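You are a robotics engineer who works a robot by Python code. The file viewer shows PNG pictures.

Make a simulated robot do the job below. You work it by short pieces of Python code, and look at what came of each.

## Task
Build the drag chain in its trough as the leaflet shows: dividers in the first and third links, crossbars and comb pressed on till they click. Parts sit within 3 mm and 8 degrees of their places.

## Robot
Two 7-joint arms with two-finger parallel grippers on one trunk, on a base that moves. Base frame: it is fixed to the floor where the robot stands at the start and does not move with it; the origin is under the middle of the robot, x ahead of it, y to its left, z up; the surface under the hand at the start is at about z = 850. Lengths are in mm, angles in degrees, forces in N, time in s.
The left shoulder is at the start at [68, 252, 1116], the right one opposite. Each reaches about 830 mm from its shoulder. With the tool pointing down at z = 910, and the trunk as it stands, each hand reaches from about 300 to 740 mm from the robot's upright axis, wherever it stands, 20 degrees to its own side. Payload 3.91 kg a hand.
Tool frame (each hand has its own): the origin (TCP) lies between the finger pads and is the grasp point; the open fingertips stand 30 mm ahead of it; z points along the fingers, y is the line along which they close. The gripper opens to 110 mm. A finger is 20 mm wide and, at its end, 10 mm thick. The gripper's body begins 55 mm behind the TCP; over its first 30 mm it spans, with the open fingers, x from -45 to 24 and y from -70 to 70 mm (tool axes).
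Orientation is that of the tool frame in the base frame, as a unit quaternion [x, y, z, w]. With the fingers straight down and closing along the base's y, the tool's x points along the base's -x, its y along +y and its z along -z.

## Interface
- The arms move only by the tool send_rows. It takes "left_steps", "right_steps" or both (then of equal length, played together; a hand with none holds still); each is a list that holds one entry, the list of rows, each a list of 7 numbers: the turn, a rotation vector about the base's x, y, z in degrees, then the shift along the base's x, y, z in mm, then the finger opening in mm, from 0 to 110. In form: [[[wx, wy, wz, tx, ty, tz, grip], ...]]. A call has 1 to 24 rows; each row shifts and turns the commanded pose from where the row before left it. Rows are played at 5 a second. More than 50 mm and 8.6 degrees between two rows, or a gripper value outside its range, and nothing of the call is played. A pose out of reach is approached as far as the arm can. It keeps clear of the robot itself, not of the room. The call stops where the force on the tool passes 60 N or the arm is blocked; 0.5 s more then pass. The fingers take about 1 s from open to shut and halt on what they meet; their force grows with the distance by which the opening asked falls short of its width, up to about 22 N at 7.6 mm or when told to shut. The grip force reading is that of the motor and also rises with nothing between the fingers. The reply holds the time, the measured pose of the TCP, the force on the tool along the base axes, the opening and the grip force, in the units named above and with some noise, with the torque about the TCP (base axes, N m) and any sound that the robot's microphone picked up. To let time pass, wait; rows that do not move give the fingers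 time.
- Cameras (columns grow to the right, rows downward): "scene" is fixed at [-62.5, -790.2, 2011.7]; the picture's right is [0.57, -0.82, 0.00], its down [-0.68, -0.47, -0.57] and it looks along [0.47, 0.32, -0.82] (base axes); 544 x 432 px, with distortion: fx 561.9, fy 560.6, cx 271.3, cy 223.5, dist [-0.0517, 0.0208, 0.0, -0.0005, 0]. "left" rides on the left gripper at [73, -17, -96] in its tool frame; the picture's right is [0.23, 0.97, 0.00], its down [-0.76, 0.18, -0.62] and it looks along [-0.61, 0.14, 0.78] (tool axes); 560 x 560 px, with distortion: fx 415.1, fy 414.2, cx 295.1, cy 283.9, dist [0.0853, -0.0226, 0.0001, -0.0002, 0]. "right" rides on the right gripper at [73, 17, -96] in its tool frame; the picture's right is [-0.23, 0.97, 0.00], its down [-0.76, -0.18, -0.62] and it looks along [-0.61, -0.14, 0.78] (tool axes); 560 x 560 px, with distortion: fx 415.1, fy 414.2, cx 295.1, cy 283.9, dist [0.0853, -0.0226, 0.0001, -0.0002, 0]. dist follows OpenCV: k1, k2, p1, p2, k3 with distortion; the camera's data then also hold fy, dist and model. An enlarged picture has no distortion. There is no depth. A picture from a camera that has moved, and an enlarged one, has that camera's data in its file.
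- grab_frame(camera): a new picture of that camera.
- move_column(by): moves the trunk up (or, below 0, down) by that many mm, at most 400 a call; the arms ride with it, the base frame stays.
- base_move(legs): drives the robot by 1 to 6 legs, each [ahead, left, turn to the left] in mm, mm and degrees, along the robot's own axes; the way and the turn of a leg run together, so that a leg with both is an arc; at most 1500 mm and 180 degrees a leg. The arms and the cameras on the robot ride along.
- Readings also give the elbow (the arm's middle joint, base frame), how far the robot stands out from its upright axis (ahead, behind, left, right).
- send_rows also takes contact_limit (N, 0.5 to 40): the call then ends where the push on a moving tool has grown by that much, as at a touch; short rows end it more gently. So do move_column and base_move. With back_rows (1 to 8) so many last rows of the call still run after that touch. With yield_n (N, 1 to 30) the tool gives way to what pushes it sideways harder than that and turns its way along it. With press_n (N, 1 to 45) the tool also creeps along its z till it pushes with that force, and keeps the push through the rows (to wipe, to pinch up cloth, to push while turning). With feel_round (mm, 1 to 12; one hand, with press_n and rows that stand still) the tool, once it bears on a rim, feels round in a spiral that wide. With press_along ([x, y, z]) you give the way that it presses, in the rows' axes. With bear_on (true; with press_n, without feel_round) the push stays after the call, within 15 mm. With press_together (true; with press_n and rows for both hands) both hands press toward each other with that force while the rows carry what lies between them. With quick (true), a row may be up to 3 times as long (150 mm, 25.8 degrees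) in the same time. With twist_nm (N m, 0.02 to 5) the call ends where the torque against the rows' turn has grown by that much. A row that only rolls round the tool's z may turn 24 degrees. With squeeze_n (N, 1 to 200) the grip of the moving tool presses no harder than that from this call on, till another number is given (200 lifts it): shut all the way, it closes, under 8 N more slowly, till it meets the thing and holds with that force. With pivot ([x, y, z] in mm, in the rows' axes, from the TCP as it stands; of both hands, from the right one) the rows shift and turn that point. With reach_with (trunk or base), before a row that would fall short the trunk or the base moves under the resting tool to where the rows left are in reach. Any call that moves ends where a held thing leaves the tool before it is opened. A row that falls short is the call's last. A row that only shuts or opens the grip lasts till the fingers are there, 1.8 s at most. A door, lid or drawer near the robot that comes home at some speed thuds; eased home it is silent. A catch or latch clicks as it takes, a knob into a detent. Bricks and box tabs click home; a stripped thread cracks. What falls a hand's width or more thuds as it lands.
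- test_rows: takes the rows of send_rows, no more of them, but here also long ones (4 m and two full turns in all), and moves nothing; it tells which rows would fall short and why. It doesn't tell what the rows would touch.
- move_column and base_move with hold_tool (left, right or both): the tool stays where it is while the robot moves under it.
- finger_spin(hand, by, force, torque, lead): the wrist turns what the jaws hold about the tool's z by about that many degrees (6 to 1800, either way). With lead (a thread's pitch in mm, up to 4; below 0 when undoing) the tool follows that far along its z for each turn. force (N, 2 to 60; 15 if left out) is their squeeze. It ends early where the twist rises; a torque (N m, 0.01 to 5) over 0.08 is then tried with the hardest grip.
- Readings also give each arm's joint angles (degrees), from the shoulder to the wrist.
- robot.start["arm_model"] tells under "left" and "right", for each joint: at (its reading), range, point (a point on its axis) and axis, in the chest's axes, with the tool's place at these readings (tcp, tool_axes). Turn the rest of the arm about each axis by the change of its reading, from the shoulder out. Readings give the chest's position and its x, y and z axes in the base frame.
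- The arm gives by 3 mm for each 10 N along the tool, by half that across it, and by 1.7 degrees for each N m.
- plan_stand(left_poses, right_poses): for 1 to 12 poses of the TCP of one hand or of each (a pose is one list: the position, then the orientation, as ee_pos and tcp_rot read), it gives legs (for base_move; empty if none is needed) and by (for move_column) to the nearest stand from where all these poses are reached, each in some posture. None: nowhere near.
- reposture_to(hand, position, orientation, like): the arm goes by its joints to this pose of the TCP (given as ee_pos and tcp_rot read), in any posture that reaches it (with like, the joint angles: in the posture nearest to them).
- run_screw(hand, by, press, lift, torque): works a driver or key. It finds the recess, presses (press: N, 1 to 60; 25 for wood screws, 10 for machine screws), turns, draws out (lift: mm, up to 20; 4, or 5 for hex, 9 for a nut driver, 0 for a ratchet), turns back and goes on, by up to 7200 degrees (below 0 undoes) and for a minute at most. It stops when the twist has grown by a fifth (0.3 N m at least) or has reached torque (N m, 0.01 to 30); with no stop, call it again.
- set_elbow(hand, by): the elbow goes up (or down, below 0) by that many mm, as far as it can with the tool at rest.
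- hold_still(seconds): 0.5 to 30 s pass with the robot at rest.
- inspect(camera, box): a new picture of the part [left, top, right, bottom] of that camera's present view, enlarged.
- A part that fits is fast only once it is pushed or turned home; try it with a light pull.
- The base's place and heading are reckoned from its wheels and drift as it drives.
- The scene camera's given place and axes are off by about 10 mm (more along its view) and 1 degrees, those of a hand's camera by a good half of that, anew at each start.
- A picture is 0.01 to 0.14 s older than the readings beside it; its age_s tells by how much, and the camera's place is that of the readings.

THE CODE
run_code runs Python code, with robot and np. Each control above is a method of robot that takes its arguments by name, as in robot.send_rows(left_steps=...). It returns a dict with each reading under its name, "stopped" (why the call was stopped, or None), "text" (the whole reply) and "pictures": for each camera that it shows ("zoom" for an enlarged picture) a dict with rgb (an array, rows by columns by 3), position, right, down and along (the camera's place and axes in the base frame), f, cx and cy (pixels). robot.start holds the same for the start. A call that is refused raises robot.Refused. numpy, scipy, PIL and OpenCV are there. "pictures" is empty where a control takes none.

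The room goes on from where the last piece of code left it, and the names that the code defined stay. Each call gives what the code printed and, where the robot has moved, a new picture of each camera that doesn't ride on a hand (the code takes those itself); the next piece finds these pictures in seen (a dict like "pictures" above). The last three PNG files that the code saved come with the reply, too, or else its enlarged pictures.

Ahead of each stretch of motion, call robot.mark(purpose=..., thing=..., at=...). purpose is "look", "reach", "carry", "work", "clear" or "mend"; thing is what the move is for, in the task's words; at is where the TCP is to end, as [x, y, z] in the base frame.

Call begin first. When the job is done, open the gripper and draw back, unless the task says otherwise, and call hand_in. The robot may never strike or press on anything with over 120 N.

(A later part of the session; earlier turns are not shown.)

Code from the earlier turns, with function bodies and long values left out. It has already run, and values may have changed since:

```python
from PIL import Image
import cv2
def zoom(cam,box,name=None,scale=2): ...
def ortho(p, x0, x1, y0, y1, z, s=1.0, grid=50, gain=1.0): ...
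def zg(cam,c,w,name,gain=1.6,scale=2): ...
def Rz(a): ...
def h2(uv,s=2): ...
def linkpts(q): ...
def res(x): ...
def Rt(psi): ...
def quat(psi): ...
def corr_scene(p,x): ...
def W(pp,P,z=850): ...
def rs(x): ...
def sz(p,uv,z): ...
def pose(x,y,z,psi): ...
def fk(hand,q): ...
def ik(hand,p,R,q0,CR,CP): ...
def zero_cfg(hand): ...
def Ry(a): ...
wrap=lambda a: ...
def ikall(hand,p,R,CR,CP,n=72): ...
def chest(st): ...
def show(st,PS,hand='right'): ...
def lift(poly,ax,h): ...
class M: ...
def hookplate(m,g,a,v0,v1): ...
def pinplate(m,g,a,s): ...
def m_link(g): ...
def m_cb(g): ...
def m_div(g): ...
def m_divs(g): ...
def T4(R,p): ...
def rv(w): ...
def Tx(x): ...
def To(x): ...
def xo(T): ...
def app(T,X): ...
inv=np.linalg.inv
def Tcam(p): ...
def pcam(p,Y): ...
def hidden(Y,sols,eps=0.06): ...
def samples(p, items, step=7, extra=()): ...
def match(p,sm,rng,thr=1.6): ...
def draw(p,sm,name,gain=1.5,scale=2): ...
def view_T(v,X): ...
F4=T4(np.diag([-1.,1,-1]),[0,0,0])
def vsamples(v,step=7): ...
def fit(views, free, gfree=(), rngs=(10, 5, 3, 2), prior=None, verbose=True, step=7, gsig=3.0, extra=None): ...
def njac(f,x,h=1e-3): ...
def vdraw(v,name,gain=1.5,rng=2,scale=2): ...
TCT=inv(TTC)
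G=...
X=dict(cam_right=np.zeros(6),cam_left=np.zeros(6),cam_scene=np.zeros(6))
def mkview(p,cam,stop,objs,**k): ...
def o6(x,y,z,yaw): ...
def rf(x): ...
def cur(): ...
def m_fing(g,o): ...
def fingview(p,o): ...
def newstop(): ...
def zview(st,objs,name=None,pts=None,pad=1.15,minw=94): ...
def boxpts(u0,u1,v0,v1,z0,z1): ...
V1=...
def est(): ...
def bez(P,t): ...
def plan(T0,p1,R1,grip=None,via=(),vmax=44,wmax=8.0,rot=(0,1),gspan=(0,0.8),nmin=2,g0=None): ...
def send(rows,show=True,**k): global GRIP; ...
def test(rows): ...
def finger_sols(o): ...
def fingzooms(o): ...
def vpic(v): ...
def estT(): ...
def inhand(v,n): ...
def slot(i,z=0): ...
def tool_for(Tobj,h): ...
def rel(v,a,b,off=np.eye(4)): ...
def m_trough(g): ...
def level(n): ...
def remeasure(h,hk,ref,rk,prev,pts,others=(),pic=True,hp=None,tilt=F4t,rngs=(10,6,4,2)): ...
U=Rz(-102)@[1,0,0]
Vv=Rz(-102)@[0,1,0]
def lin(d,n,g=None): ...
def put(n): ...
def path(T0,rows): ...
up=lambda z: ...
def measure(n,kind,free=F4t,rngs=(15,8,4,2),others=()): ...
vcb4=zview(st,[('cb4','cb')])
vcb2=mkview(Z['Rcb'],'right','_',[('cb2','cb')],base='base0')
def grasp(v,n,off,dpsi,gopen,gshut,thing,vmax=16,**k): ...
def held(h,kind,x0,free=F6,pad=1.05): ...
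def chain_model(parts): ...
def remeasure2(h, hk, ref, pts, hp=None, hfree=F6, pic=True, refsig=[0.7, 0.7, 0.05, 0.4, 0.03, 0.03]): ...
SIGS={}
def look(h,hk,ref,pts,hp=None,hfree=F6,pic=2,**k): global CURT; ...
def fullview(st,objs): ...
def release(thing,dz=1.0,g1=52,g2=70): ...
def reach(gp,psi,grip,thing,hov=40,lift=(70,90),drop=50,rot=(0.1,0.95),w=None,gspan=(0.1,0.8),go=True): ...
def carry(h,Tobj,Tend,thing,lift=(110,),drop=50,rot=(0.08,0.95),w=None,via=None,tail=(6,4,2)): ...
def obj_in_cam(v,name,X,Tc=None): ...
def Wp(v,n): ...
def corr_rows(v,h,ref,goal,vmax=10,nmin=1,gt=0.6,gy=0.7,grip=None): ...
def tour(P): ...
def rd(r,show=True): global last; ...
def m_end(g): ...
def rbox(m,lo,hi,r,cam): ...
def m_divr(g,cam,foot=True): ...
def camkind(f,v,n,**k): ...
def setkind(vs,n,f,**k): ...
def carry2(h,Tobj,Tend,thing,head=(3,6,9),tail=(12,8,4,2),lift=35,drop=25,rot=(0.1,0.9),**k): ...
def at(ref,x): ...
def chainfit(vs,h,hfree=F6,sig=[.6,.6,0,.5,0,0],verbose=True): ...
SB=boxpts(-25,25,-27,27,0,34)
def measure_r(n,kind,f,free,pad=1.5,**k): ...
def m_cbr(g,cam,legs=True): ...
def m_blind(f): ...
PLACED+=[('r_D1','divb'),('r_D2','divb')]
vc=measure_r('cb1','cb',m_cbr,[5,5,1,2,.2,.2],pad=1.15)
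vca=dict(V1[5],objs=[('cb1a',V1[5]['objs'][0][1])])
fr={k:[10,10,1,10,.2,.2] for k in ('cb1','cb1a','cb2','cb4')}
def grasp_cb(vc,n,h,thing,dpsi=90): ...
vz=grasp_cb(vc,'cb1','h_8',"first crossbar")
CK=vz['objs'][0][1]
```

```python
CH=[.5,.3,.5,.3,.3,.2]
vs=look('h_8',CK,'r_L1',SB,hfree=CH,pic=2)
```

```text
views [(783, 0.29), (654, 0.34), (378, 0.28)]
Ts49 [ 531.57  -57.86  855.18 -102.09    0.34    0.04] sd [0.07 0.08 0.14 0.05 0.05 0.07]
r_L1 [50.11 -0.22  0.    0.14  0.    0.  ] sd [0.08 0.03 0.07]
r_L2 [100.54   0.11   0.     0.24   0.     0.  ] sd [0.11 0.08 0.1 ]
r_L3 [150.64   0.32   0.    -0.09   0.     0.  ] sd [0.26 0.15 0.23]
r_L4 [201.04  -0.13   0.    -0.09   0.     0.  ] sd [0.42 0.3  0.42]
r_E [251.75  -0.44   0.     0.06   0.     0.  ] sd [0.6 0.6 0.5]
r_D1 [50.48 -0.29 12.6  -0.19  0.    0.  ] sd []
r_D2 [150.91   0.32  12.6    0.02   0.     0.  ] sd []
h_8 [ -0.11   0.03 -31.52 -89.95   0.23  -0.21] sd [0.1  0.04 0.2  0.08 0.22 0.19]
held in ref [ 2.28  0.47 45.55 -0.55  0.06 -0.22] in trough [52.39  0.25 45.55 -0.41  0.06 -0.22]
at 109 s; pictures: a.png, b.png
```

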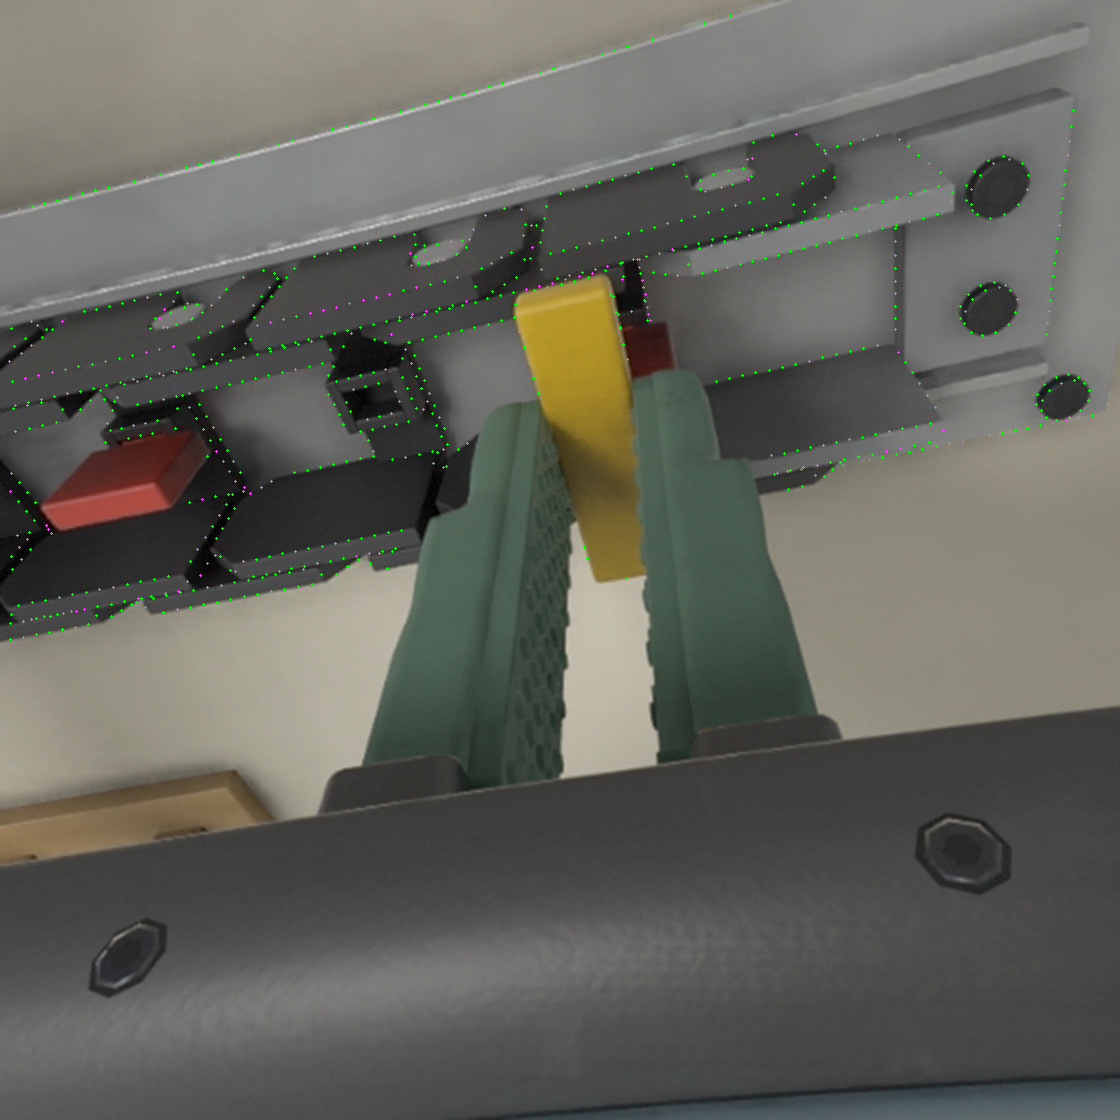

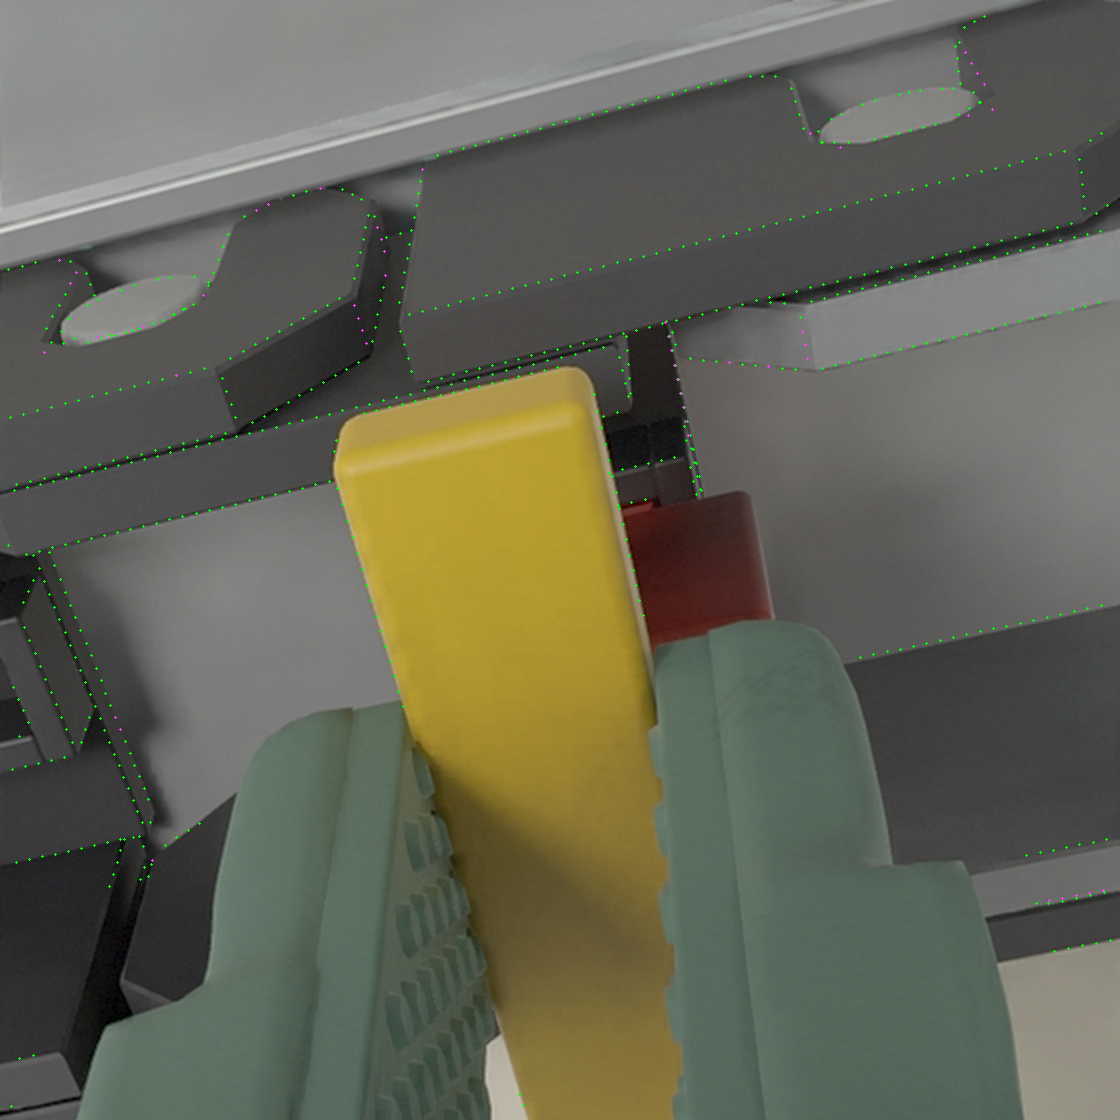

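```python
rows=corr_rows(vs[0],'h_8','r_L1',[0.2,0,42.3,0,0,0],gt=0,gy=0.6,nmin=2)
send(rows+lin(up(-6),3),contact_limit=4)
vs=look('h_8',CK,'r_L1',SB,hfree=[.3,.1,.3,.2,.6,.2],pic=1,verbose=False); print(X['h_8'])
```

```text
shift [-0.01  2.13 -3.25] turn [0.   0.   0.33]
t 110.4 stop  pos [521.2, -105.2, 920.4] ypr [-11.93   0.     0.  ] F [0.0, 0.3, -0.5] M [-0.05, 0.01, -0.03] open 12.7 22.1 q [-40 118  63 125  94 -78 108] elbow [ 523. -408. 1172.] {}
held in ref [-0.48 -0.16 36.75 -0.01  0.08 -0.01] in trough [49.48 -0.36 36.75  0.12  0.08 -0.01]
[ -0.12   0.04 -31.49 -89.95   0.22  -0.21]
at 110 s; pictures: scene, a.png, b.png
```

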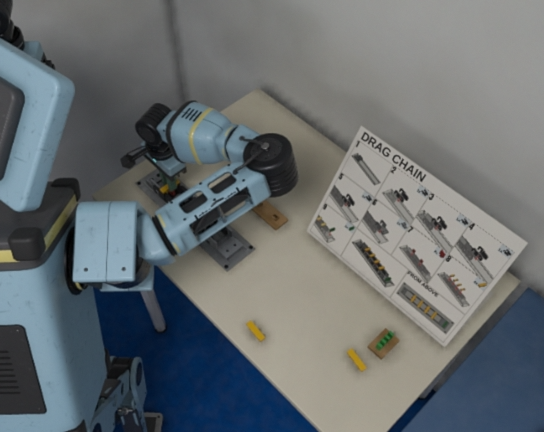

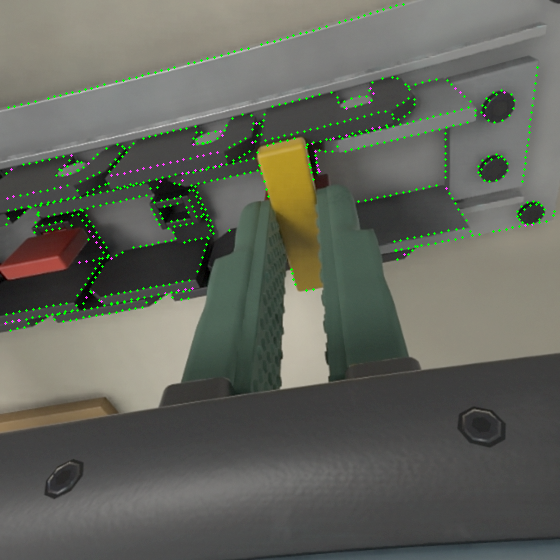

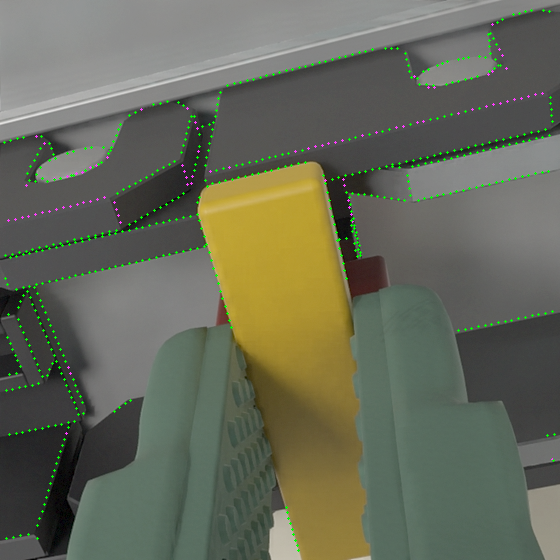

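```python
robot.mark(purpose="work",thing="first crossbar",at=(cur()[:3,3]+up(-3)).tolist())
r=send(lin(0.4*U+up(-1.5),1)+lin(up(-6),4)+lin([0,0,0],1),contact_limit=30); print([l for l in r['text'].split('\n') if not l.startswith(('left','right','chest'))])
vs=look('h_8',CK,'r_L1',SB,hfree=[.5,.1,1,.2,.6,.2],pic=1,verbose=False); print(X['h_8'])
```

```text
t 111.8 stop  pos [521.2, -106.7, 918.5] ypr [-11.93   0.11   0.01] F [0.8, -3.0, 15.2] M [-0.03, 0.13, 0.0] open 12.7 21.9 q [-40 118  63 125  94 -78 108] elbow [ 523. -408. 1172.] {'heard': 'snap'}
['t: 111.8', 'trunk travel left (down, up): [-381.0, 134.0]', 'robot x, y, heading: [17.6, -116.3, 36.1]', 'stands out: [477.0, 298.0, 317.0, 607.0]', 'heard: snap']
held in ref [-0.06 -0.29 34.98  0.03  0.    0.2 ] in trough [50.41 -0.4  34.98  0.1   0.    0.2 ]
[ -0.13   0.03 -31.47 -89.96   0.18  -0.2 ]
at 112 s; pictures: scene, a.png, b.png
```

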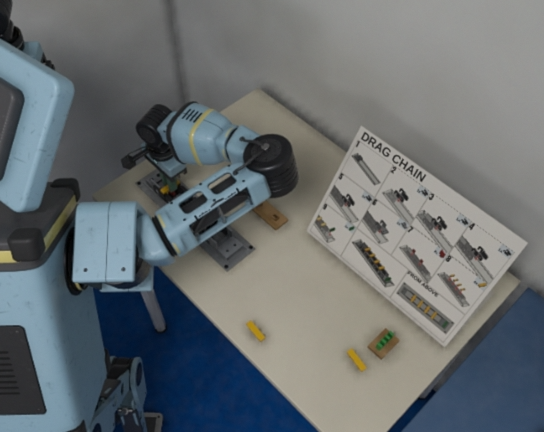

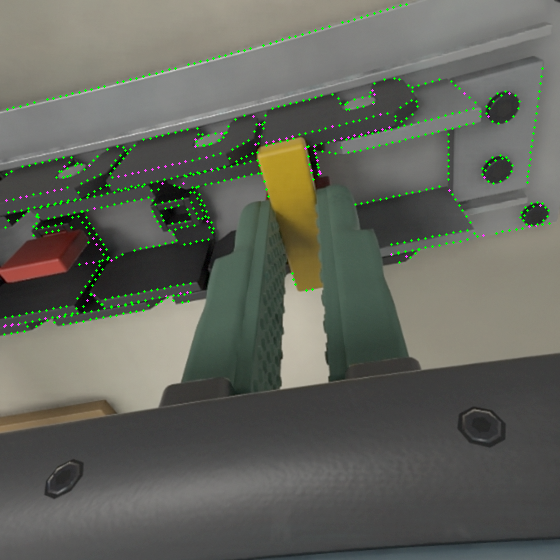

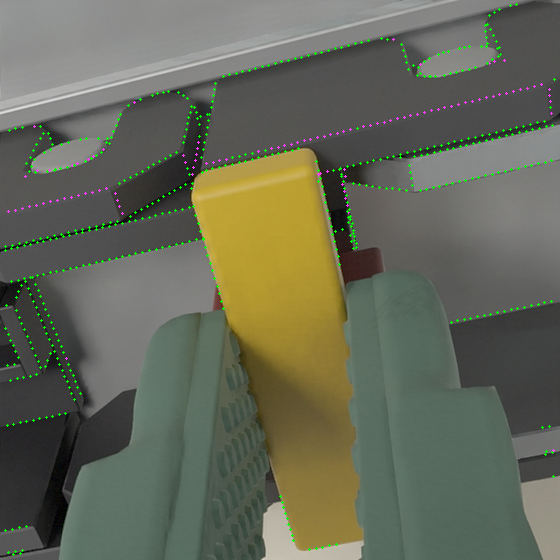

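```python
def pullcheck(unload,box=None,lift=2.0):
    box=box or [200,70,380,250]
    a=zoom('right',box)
    send(lin(up(unload),2)+lin(up(lift),2)); z1=last['right_ee_pos'][2]
    b=zoom('right',box)
    im=np.hstack([a['rgb'],b['rgb']]); Image.fromarray((255*(im/255.)**(1/1.7)).astype(np.uint8)).save('a.png')
    return a,b
robot.mark(purpose="work",thing="first crossbar",at=(cur()[:3,3]+up(2)).tolist())
a_,b_=pullcheck(5.0,[200,50,440,290])
```

```text
t 112.7 stop  pos [521.2, -106.7, 918.6] ypr [-11.93   0.1    0.13] F [0.9, 0.1, 0.2] M [0.04, -0.02, -0.01] open 12.7 21.8 q [-39 118  63 125  94 -78 108] elbow [ 524. -410. 1170.] {}
at 113 s; pictures: scene, a.png
```

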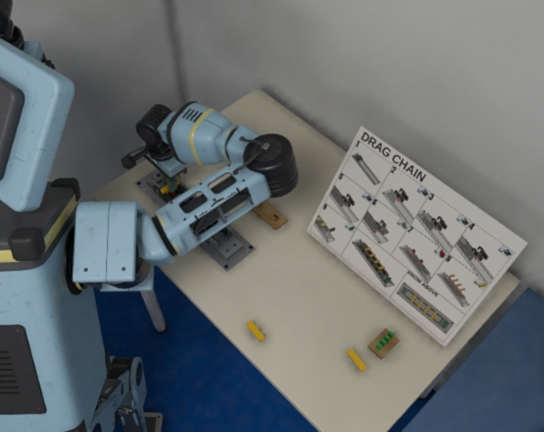

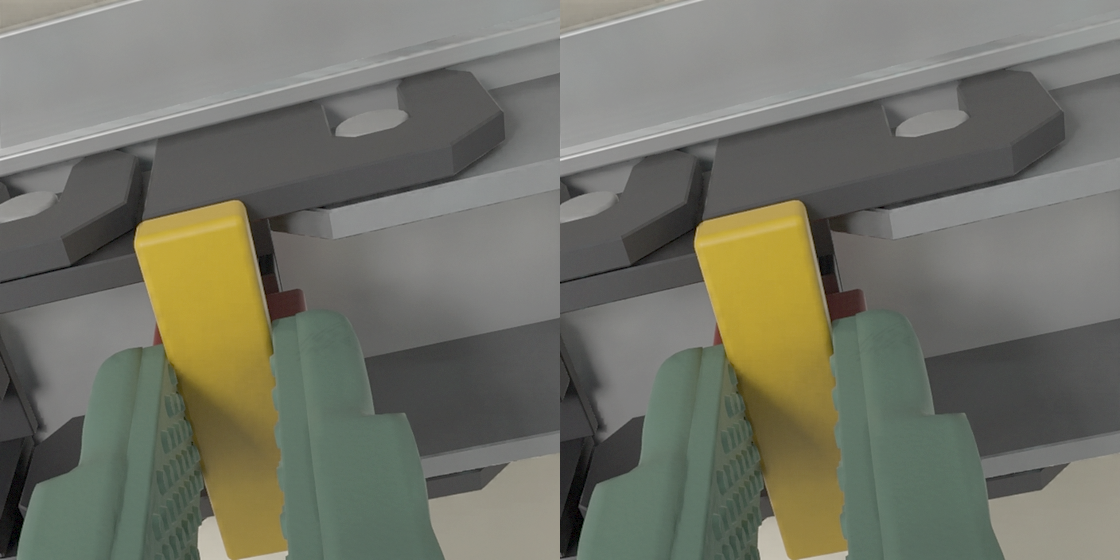

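```python
send(lin(up(2.5),2))
b_=zoom('right',[200,50,440,290])
def cmp(a,b,pts,w=28):
    im=np.hstack([a['rgb'],b['rgb']]); Image.fromarray((255*(im/255.)**(1/1.7)).astype(np.uint8)).save('a.png')
    A,B=[np.sqrt(cv2.cvtColor(z['rgb'].astype(np.uint8),cv2.COLOR_RGB2GRAY).astype(np.float32)) for z in (a,b)]
    for n,(x,y) in pts.items():
        r=cv2.matchTemplate(B[y-w-12:y+w+12,x-w-12:x+w+12],A[y-w:y+w,x-w:x+w],cv2.TM_CCOEFF_NORMED); j=np.unravel_index(r.argmax(),r.shape); print(n,'moved px',j[1]-12,j[0]-12,round(float(r.max()),2))
cmp(a_,b_,{'link1 hook':(475,100),'divider':(285,292),'bar':(150,235),'fixed bracket':(330,232),'pin':(372,125)},18)
```

```text
t 113.4 stop  pos [519.2, -105.5, 922.8] ypr [-11.93   0.     0.  ] F [0.5, -0.2, 0.4] M [0.01, -0.03, -0.01] open 12.7 22.0 q [-39 118  63 125  94 -78 108] elbow [ 526. -410. 1172.] {'heard': 'pop'}
link1 hook moved px -5 -1 0.93
divider moved px -2 -6 0.97
bar moved px 0 0 0.99
fixed bracket moved px -5 -4 0.96
pin moved px -2 -4 0.99
at 113 s; pictures: scene, a.png
```

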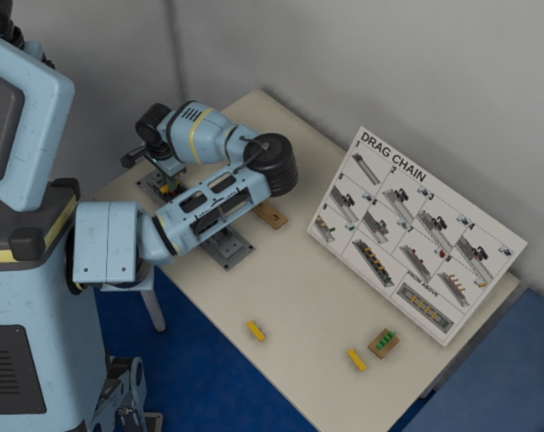

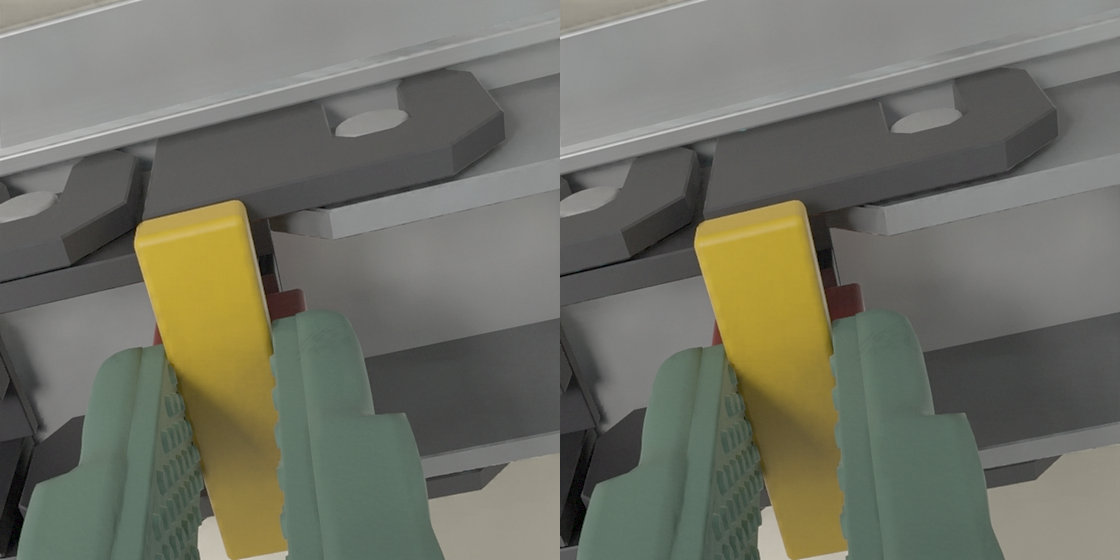

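```python
SIGS['r_L1']=[.6,.6,1.5,.5,1,2]
vs=look('h_8',CK,'r_L1',SB,hfree=[.5,.1,1,.2,.6,.2],pic=1,verbose=False); print(X['h_8'],X['r_L1'])
robot.mark(purpose="mend",thing="first crossbar",at=(cur()[:3,3]+up(11)).tolist())
send(lin(up(11),3))
X['r_L1'][[2,4,5]]=0
vs=look('h_8',CK,'r_L1',SB,hfree=[.5,.1,1,.2,.6,.2],pic=2,verbose=False); print(X['h_8'],X['r_L1'])
```

```text
held in ref [-0.29 -0.61 38.17  0.16  0.27  0.22] in trough [49.82 -1.03 38.26  0.08  0.09  0.03]
[ -0.13   0.04 -31.47 -89.96   0.17  -0.2 ] [50.23 -0.54  0.09 -0.08 -0.18 -0.18]
t 114.3 stop  pos [520.1, -107.4, 933.2] ypr [-11.93   0.     0.  ] F [-0.2, 0.1, 0.5] M [0.02, 0.0, 0.0] open 12.7 22.2 q [-38 118  63 125  96 -79 108] elbow [ 522. -413. 1179.] {}
held in ref [ 0.93  0.7  48.96  0.12  0.04 -0.07] in trough [50.85  0.31 48.93  0.04  0.06 -0.18]
[ -0.13   0.04 -31.47 -89.97   0.19  -0.2 ] [50.01 -0.36 -0.03 -0.07  0.02 -0.11]
at 114 s; pictures: scene, a.png, b.png
```

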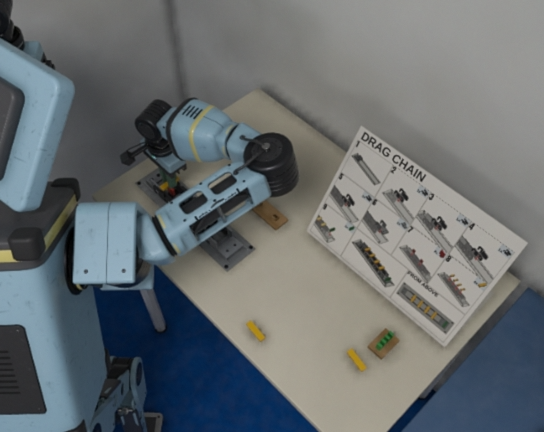

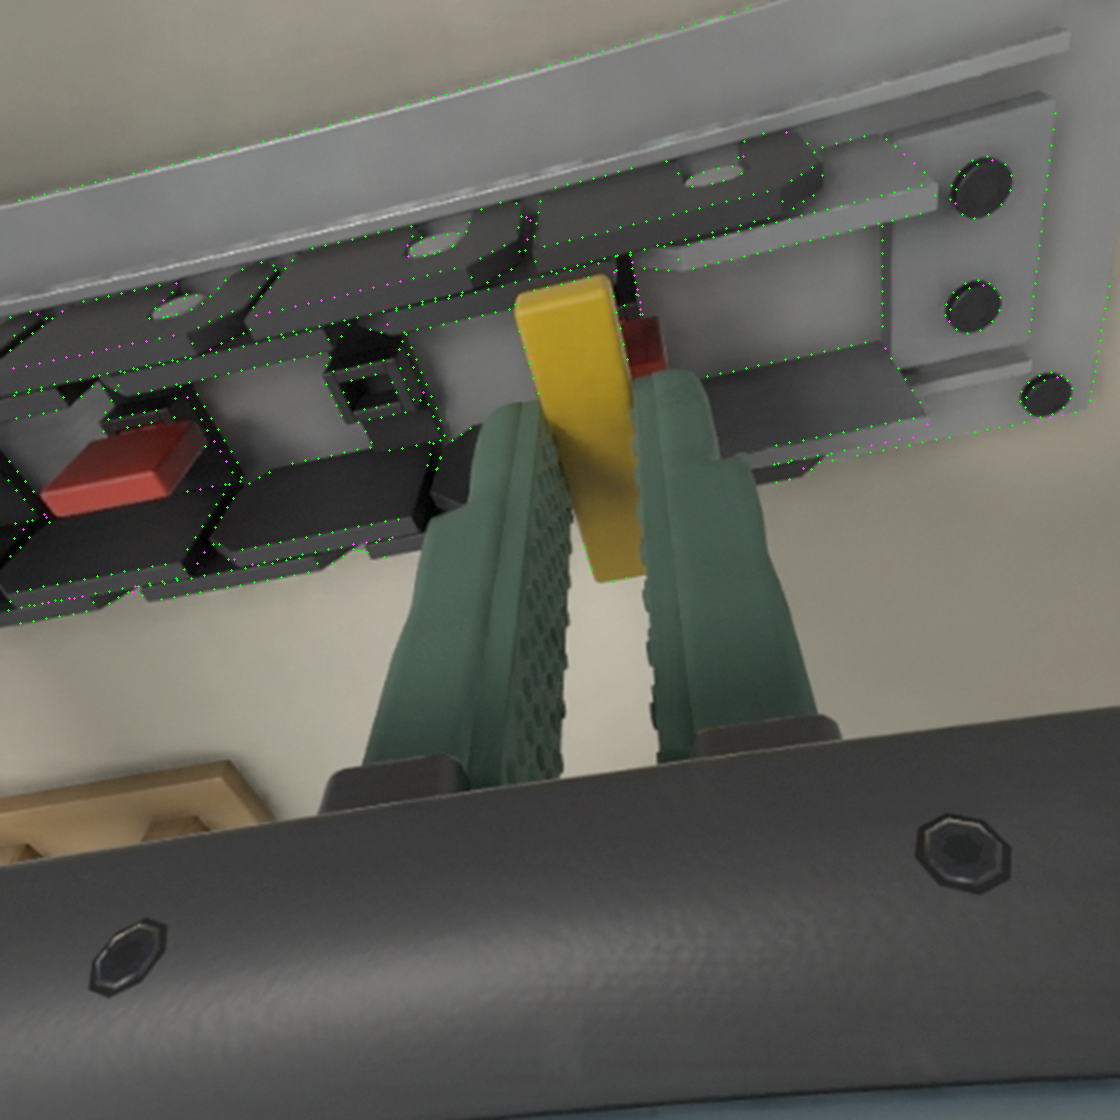

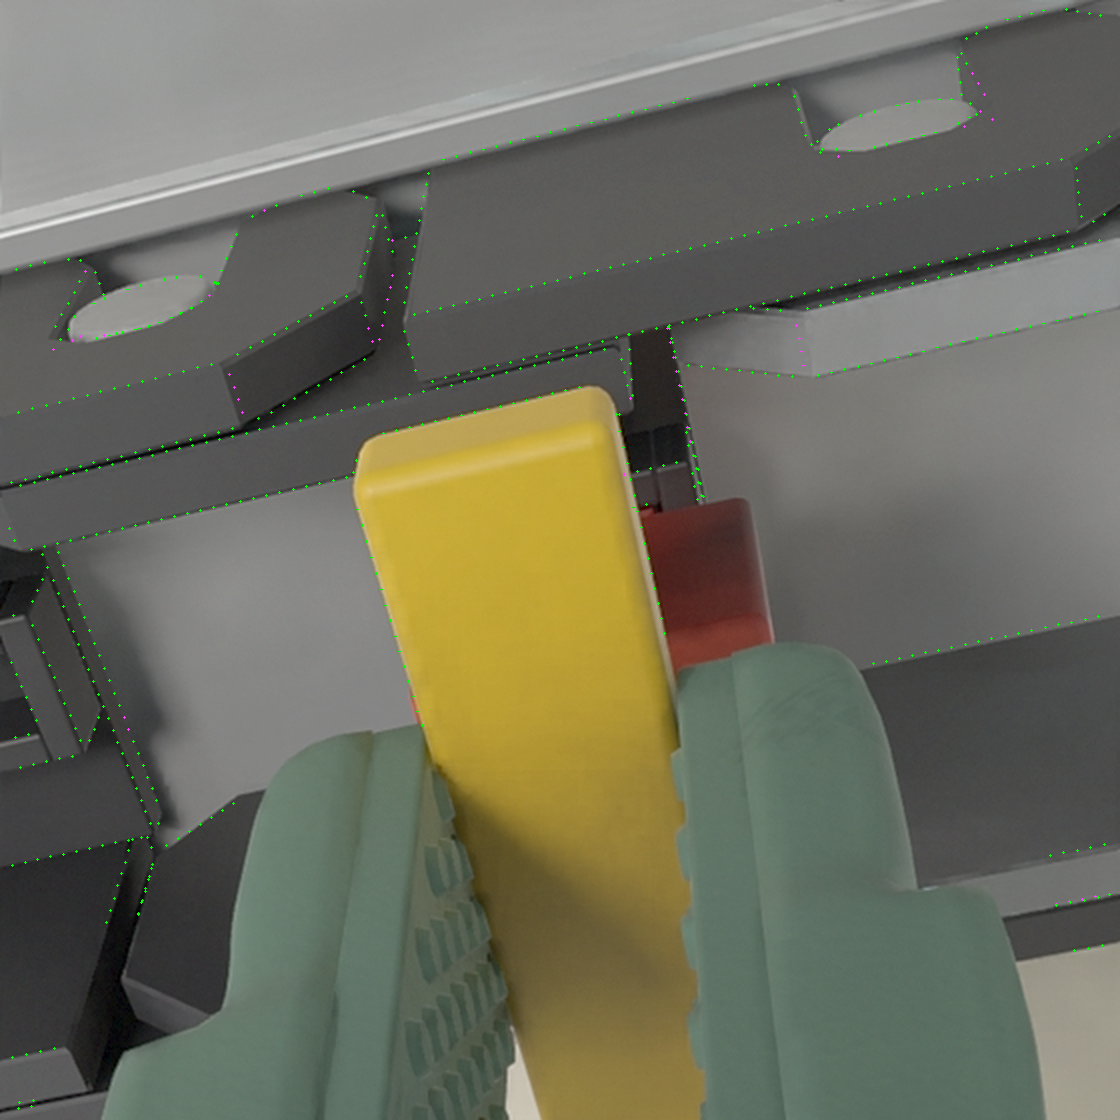

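```python
SIGS.pop('r_L1'); X['r_L1'][[2,4,5]]=0
robot.mark(purpose="mend",thing="first crossbar",at=(cur()[:3,3]+up(-14)).tolist())
send(lin(-0.8*U-0.8*Vv+up(-6),2)+lin(up(-6.5),3),contact_limit=4)
vs=look('h_8',CK,'r_L1',SB,hfree=[.3,.1,.3,.2,.6,.2],pic=1,verbose=False)
e=rel(vs[0],'h_8','r_L1')
if abs(e[0])<1.2 and e[2]<38.5:
    r=send(lin(-0.8*e[0]*U+up(35.3-e[2]),1)+lin(up(-8),5)+lin([0,0,0],1),contact_limit=35)
    vs=look('h_8',CK,'r_L1',SB,hfree=[.5,.1,1,.2,.6,.2],pic=1,verbose=False); print(X['h_8'])
```

```text
t 115.7 stop  pos [519.9, -106.1, 921.1] ypr [-11.93   0.01  -0.11] F [0.9, -1.2, 0.4] M [-0.01, -0.01, -0.01] open 12.7 22.0 q [-40 118  64 125  94 -78 109] elbow [ 524. -409. 1167.] {}
held in ref [ 0.11 -0.73 36.08  0.28  0.11  0.13] in trough [50.06 -1.17 36.08  0.12  0.11  0.13]
t 117.3 stop  pos [520.2, -105.8, 919.3] ypr [-11.93   0.11   0.01] F [0.8, -3.9, 16.4] M [-0.05, 0.08, 0.0] open 12.7 22.0 q [-40 118  64 125  94 -78 108] elbow [ 526. -407. 1171.] {'heard': 'snap'}
held in ref [-0.04 -0.26 34.89  0.3  -0.    0.23] in trough [49.88 -0.72 34.89  0.11 -0.    0.23]
[ -0.14   0.03 -31.46 -89.96   0.14  -0.19]
at 117 s; pictures: scene, a.png, b.png
```

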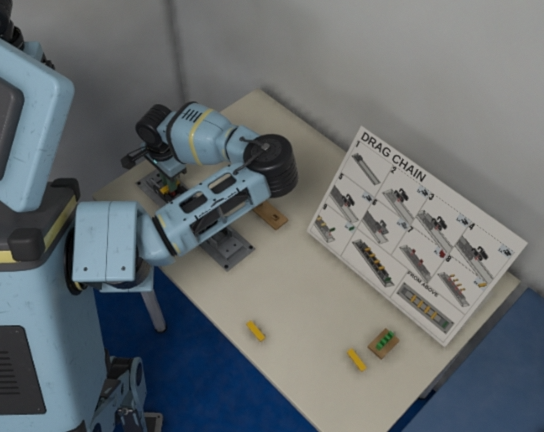

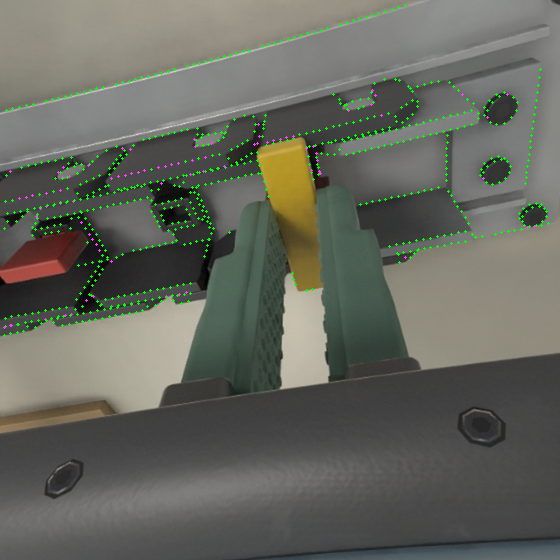

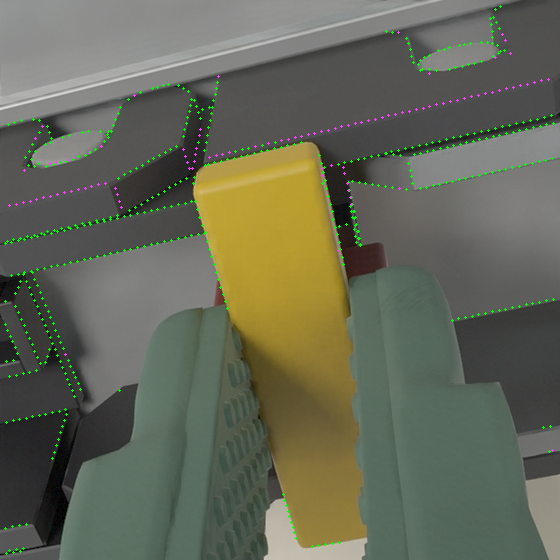

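```python
robot.mark(purpose="work",thing="first crossbar",at=(cur()[:3,3]+up(2)).tolist())
r=send(lin(up(-3.5),2)+lin([0,0,0],1))
vs=look('h_8',CK,'r_L1',SB,hfree=[.5,.1,1,.2,.6,.2],pic=1,verbose=False); print(X['h_8'])
BOX=[200,50,440,290]; PT={'link hook':(475,100),'divider':(285,292),'bar':(150,235),'neighbour':(330,232),'pin':(372,125)}
a_=zoom('right',BOX)
r=send(lin(up(11),3)+lin(up(1.8),2)+lin([0,0,0],2)); print(r.get('right_mean force'))
b_=zoom('right',BOX); cmp(a_,b_,PT,18)
```

```text
t 118.0 stop  pos [520.1, -105.8, 919.2] ypr [-11.93   0.28  -0.43] F [3.2, -5.6, 26.7] M [-0.2, -0.05, 0.0] open 12.7 22.1 q [-40 118  64 125  93 -78 109] elbow [ 524. -409. 1169.] {}
held in ref [-0.02 -0.22 34.79  0.31  0.03  0.22] in trough [49.88 -0.7  34.79  0.12  0.03  0.22]
[ -0.13   0.02 -31.41 -89.93  -0.21  -0.17]
t 119.5 stop  pos [520.3, -105.6, 919.8] ypr [-11.93  -0.09  -0.24] F [1.4, -1.7, -1.7] M [-0.06, -0.09, 0.0] open 12.7 21.8 q [-40 118  63 125  94 -78 109] elbow [ 526. -408. 1173.] {'right_mean force': [1.61, -1.28, -1.87]}
[1.61, -1.28, -1.87]
link hook moved px 0 0 0.95
divider moved px 0 0 1.0
bar moved px 0 0 1.0
neighbour moved px -1 -2 0.96
pin moved px 0 0 0.99
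at 120 s; pictures: scene, b.png, a.png
```

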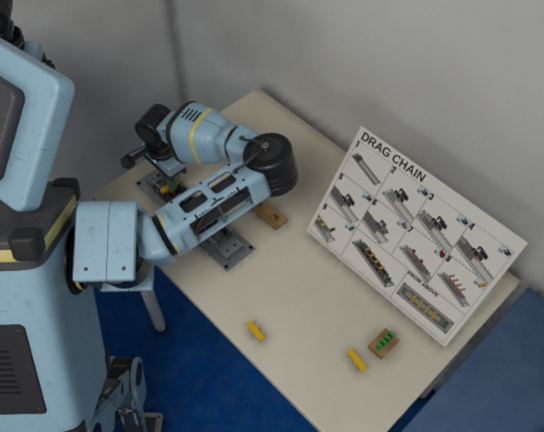

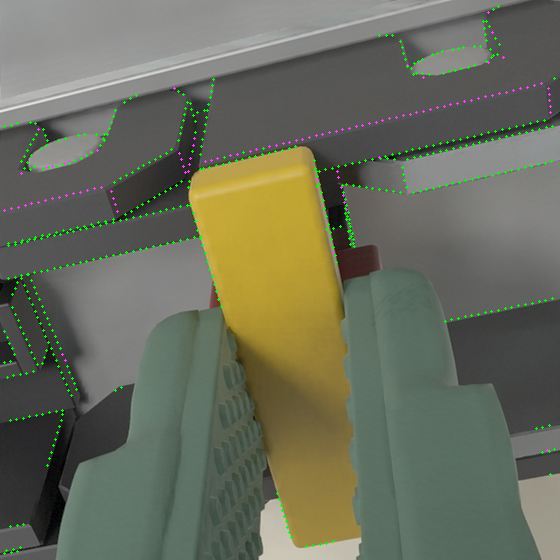

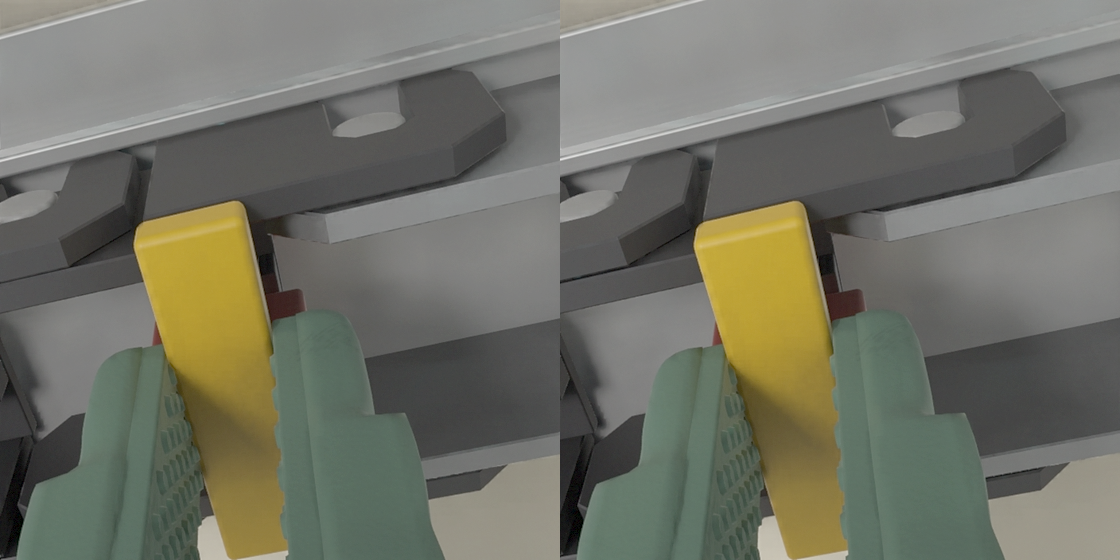

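```python
r=send(lin(up(2.2),2)+lin([0,0,0],2),contact_limit=6); print(r.get('right_mean force'))
b_=zoom('right',BOX); cmp(a_,b_,PT,18)
```

```text
t 120.5 stop  pos [520.0, -105.5, 923.3] ypr [-11.93  -0.09  -0.24] F [0.9, -1.7, -3.1] M [-0.14, -0.1, -0.02] open 12.7 22.4 q [-40 118  63 125  94 -78 108] elbow [ 526. -408. 1173.] {'right_mean force': [1.31, -2.03, -1.59]}
[1.31, -2.03, -1.59]
link hook moved px -3 -4 0.96
divider moved px 0 0 0.99
bar moved px 0 0 1.0
neighbour moved px -2 -4 0.82
pin moved px -2 0 0.97
at 121 s; pictures: scene, a.png
```

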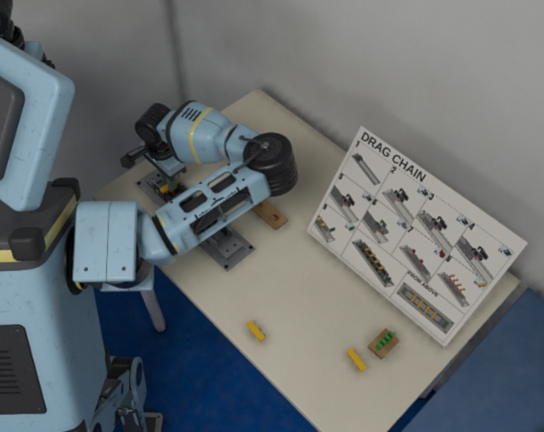

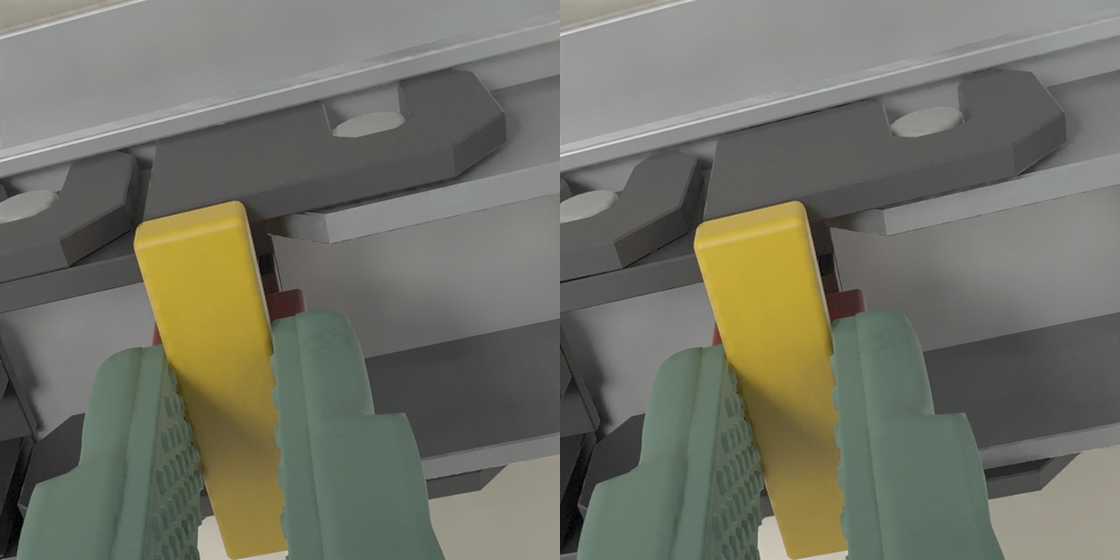

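```python
vsnap=vs
robot.mark(purpose="work",thing="first crossbar",at=(cur()[:3,3]+up(-4)).tolist())
send(lin(0.5*Vv+0.3*U+up(-2),1)+lin(up(-3.5),2))
vs=look('h_8',CK,'r_L1',SB,hfree=[.5,.1,1,.2,.6,.2],pic=1,verbose=False); print([(n,X[n]) for n,k in PLACED[:3]])
G0=dict(G); X['r_X1']=rel(vs[0],'h_8',CURT); X['r_X1'][2]=33.9; X['r_X1'][1]+=0.5
vv=[dict(a,objs=[('r_X1',CK)]) for a in vs[1:]]
fr={k:[10,10,1,10,.2,.2] for k in ('cb1','cb4')}; pr={'cb1':np.r_[X['cb1'][:2],856.2,X['cb1'][3],0,0],'cb4':np.r_[X['cb4'][:2],858.2,X['cb4'][3],0,0]}; fr['r_X1']=[1,1,0,.5,.2,.2]
fit(vv+[vc[1],vcb4],fr,'cl cw ct lu lh lv0 lv1'.split(),rngs=(6,4,2),gsig=.5,prior=pr)
print(rel(vv[0],'r_X1','r_L1'))
```

```text
t 121.3 stop  pos [520.7, -105.4, 919.6] ypr [-11.82   0.14  -0.22] F [0.9, -2.3, 3.4] M [-0.02, -0.07, -0.01] open 12.7 21.8 q [-40 118  63 125  94 -78 108] elbow [ 526. -408. 1168.] {}
held in ref [-0.08 -0.25 34.86  0.26 -0.25  0.08] in trough [49.82 -0.66 34.86  0.15 -0.25  0.08]
[('r_L1', array([49.9 , -0.41,  0.  , -0.11,  0.  ,  0.  ])), ('r_L2', array([100.03,  -0.24,   0.  ,   0.09,   0.  ,   0.  ])), ('r_L3', array([150.32,  -0.01,   0.  ,  -0.23,   0.  ,   0.  ]))]
views [(59, 0.1), (74, 0.07), (149, 0.06), (184, 0.12)]
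cb1 [735.02 -87.17 855.73 -24.32  -0.03   0.01] sd [0.09 0.13 0.32 0.08 0.19 0.2 ]
cb4 [ 842.3  -442.35  857.92  -74.09   -0.01    0.01] sd [0.07 0.37 0.35 0.24 0.19 0.2 ]
r_X1 [49.93 -0.13 33.9   0.17 -0.19  0.08] sd [0.03 0.05 0.08 0.18 0.19]
{'cl': (26.33, 0.05), 'cw': (7.08, 0.02), 'ct': (6.65, 0.08), 'lu': (6.05, 0.32), 'lh': (6.99, 0.32), 'lv0': (13.61, 0.07), 'lv1': (17.81, 0.09)}
[ 0.03  0.28 33.9   0.28 -0.19  0.08]
at 121 s; pictures: scene, a.png, b.png
```

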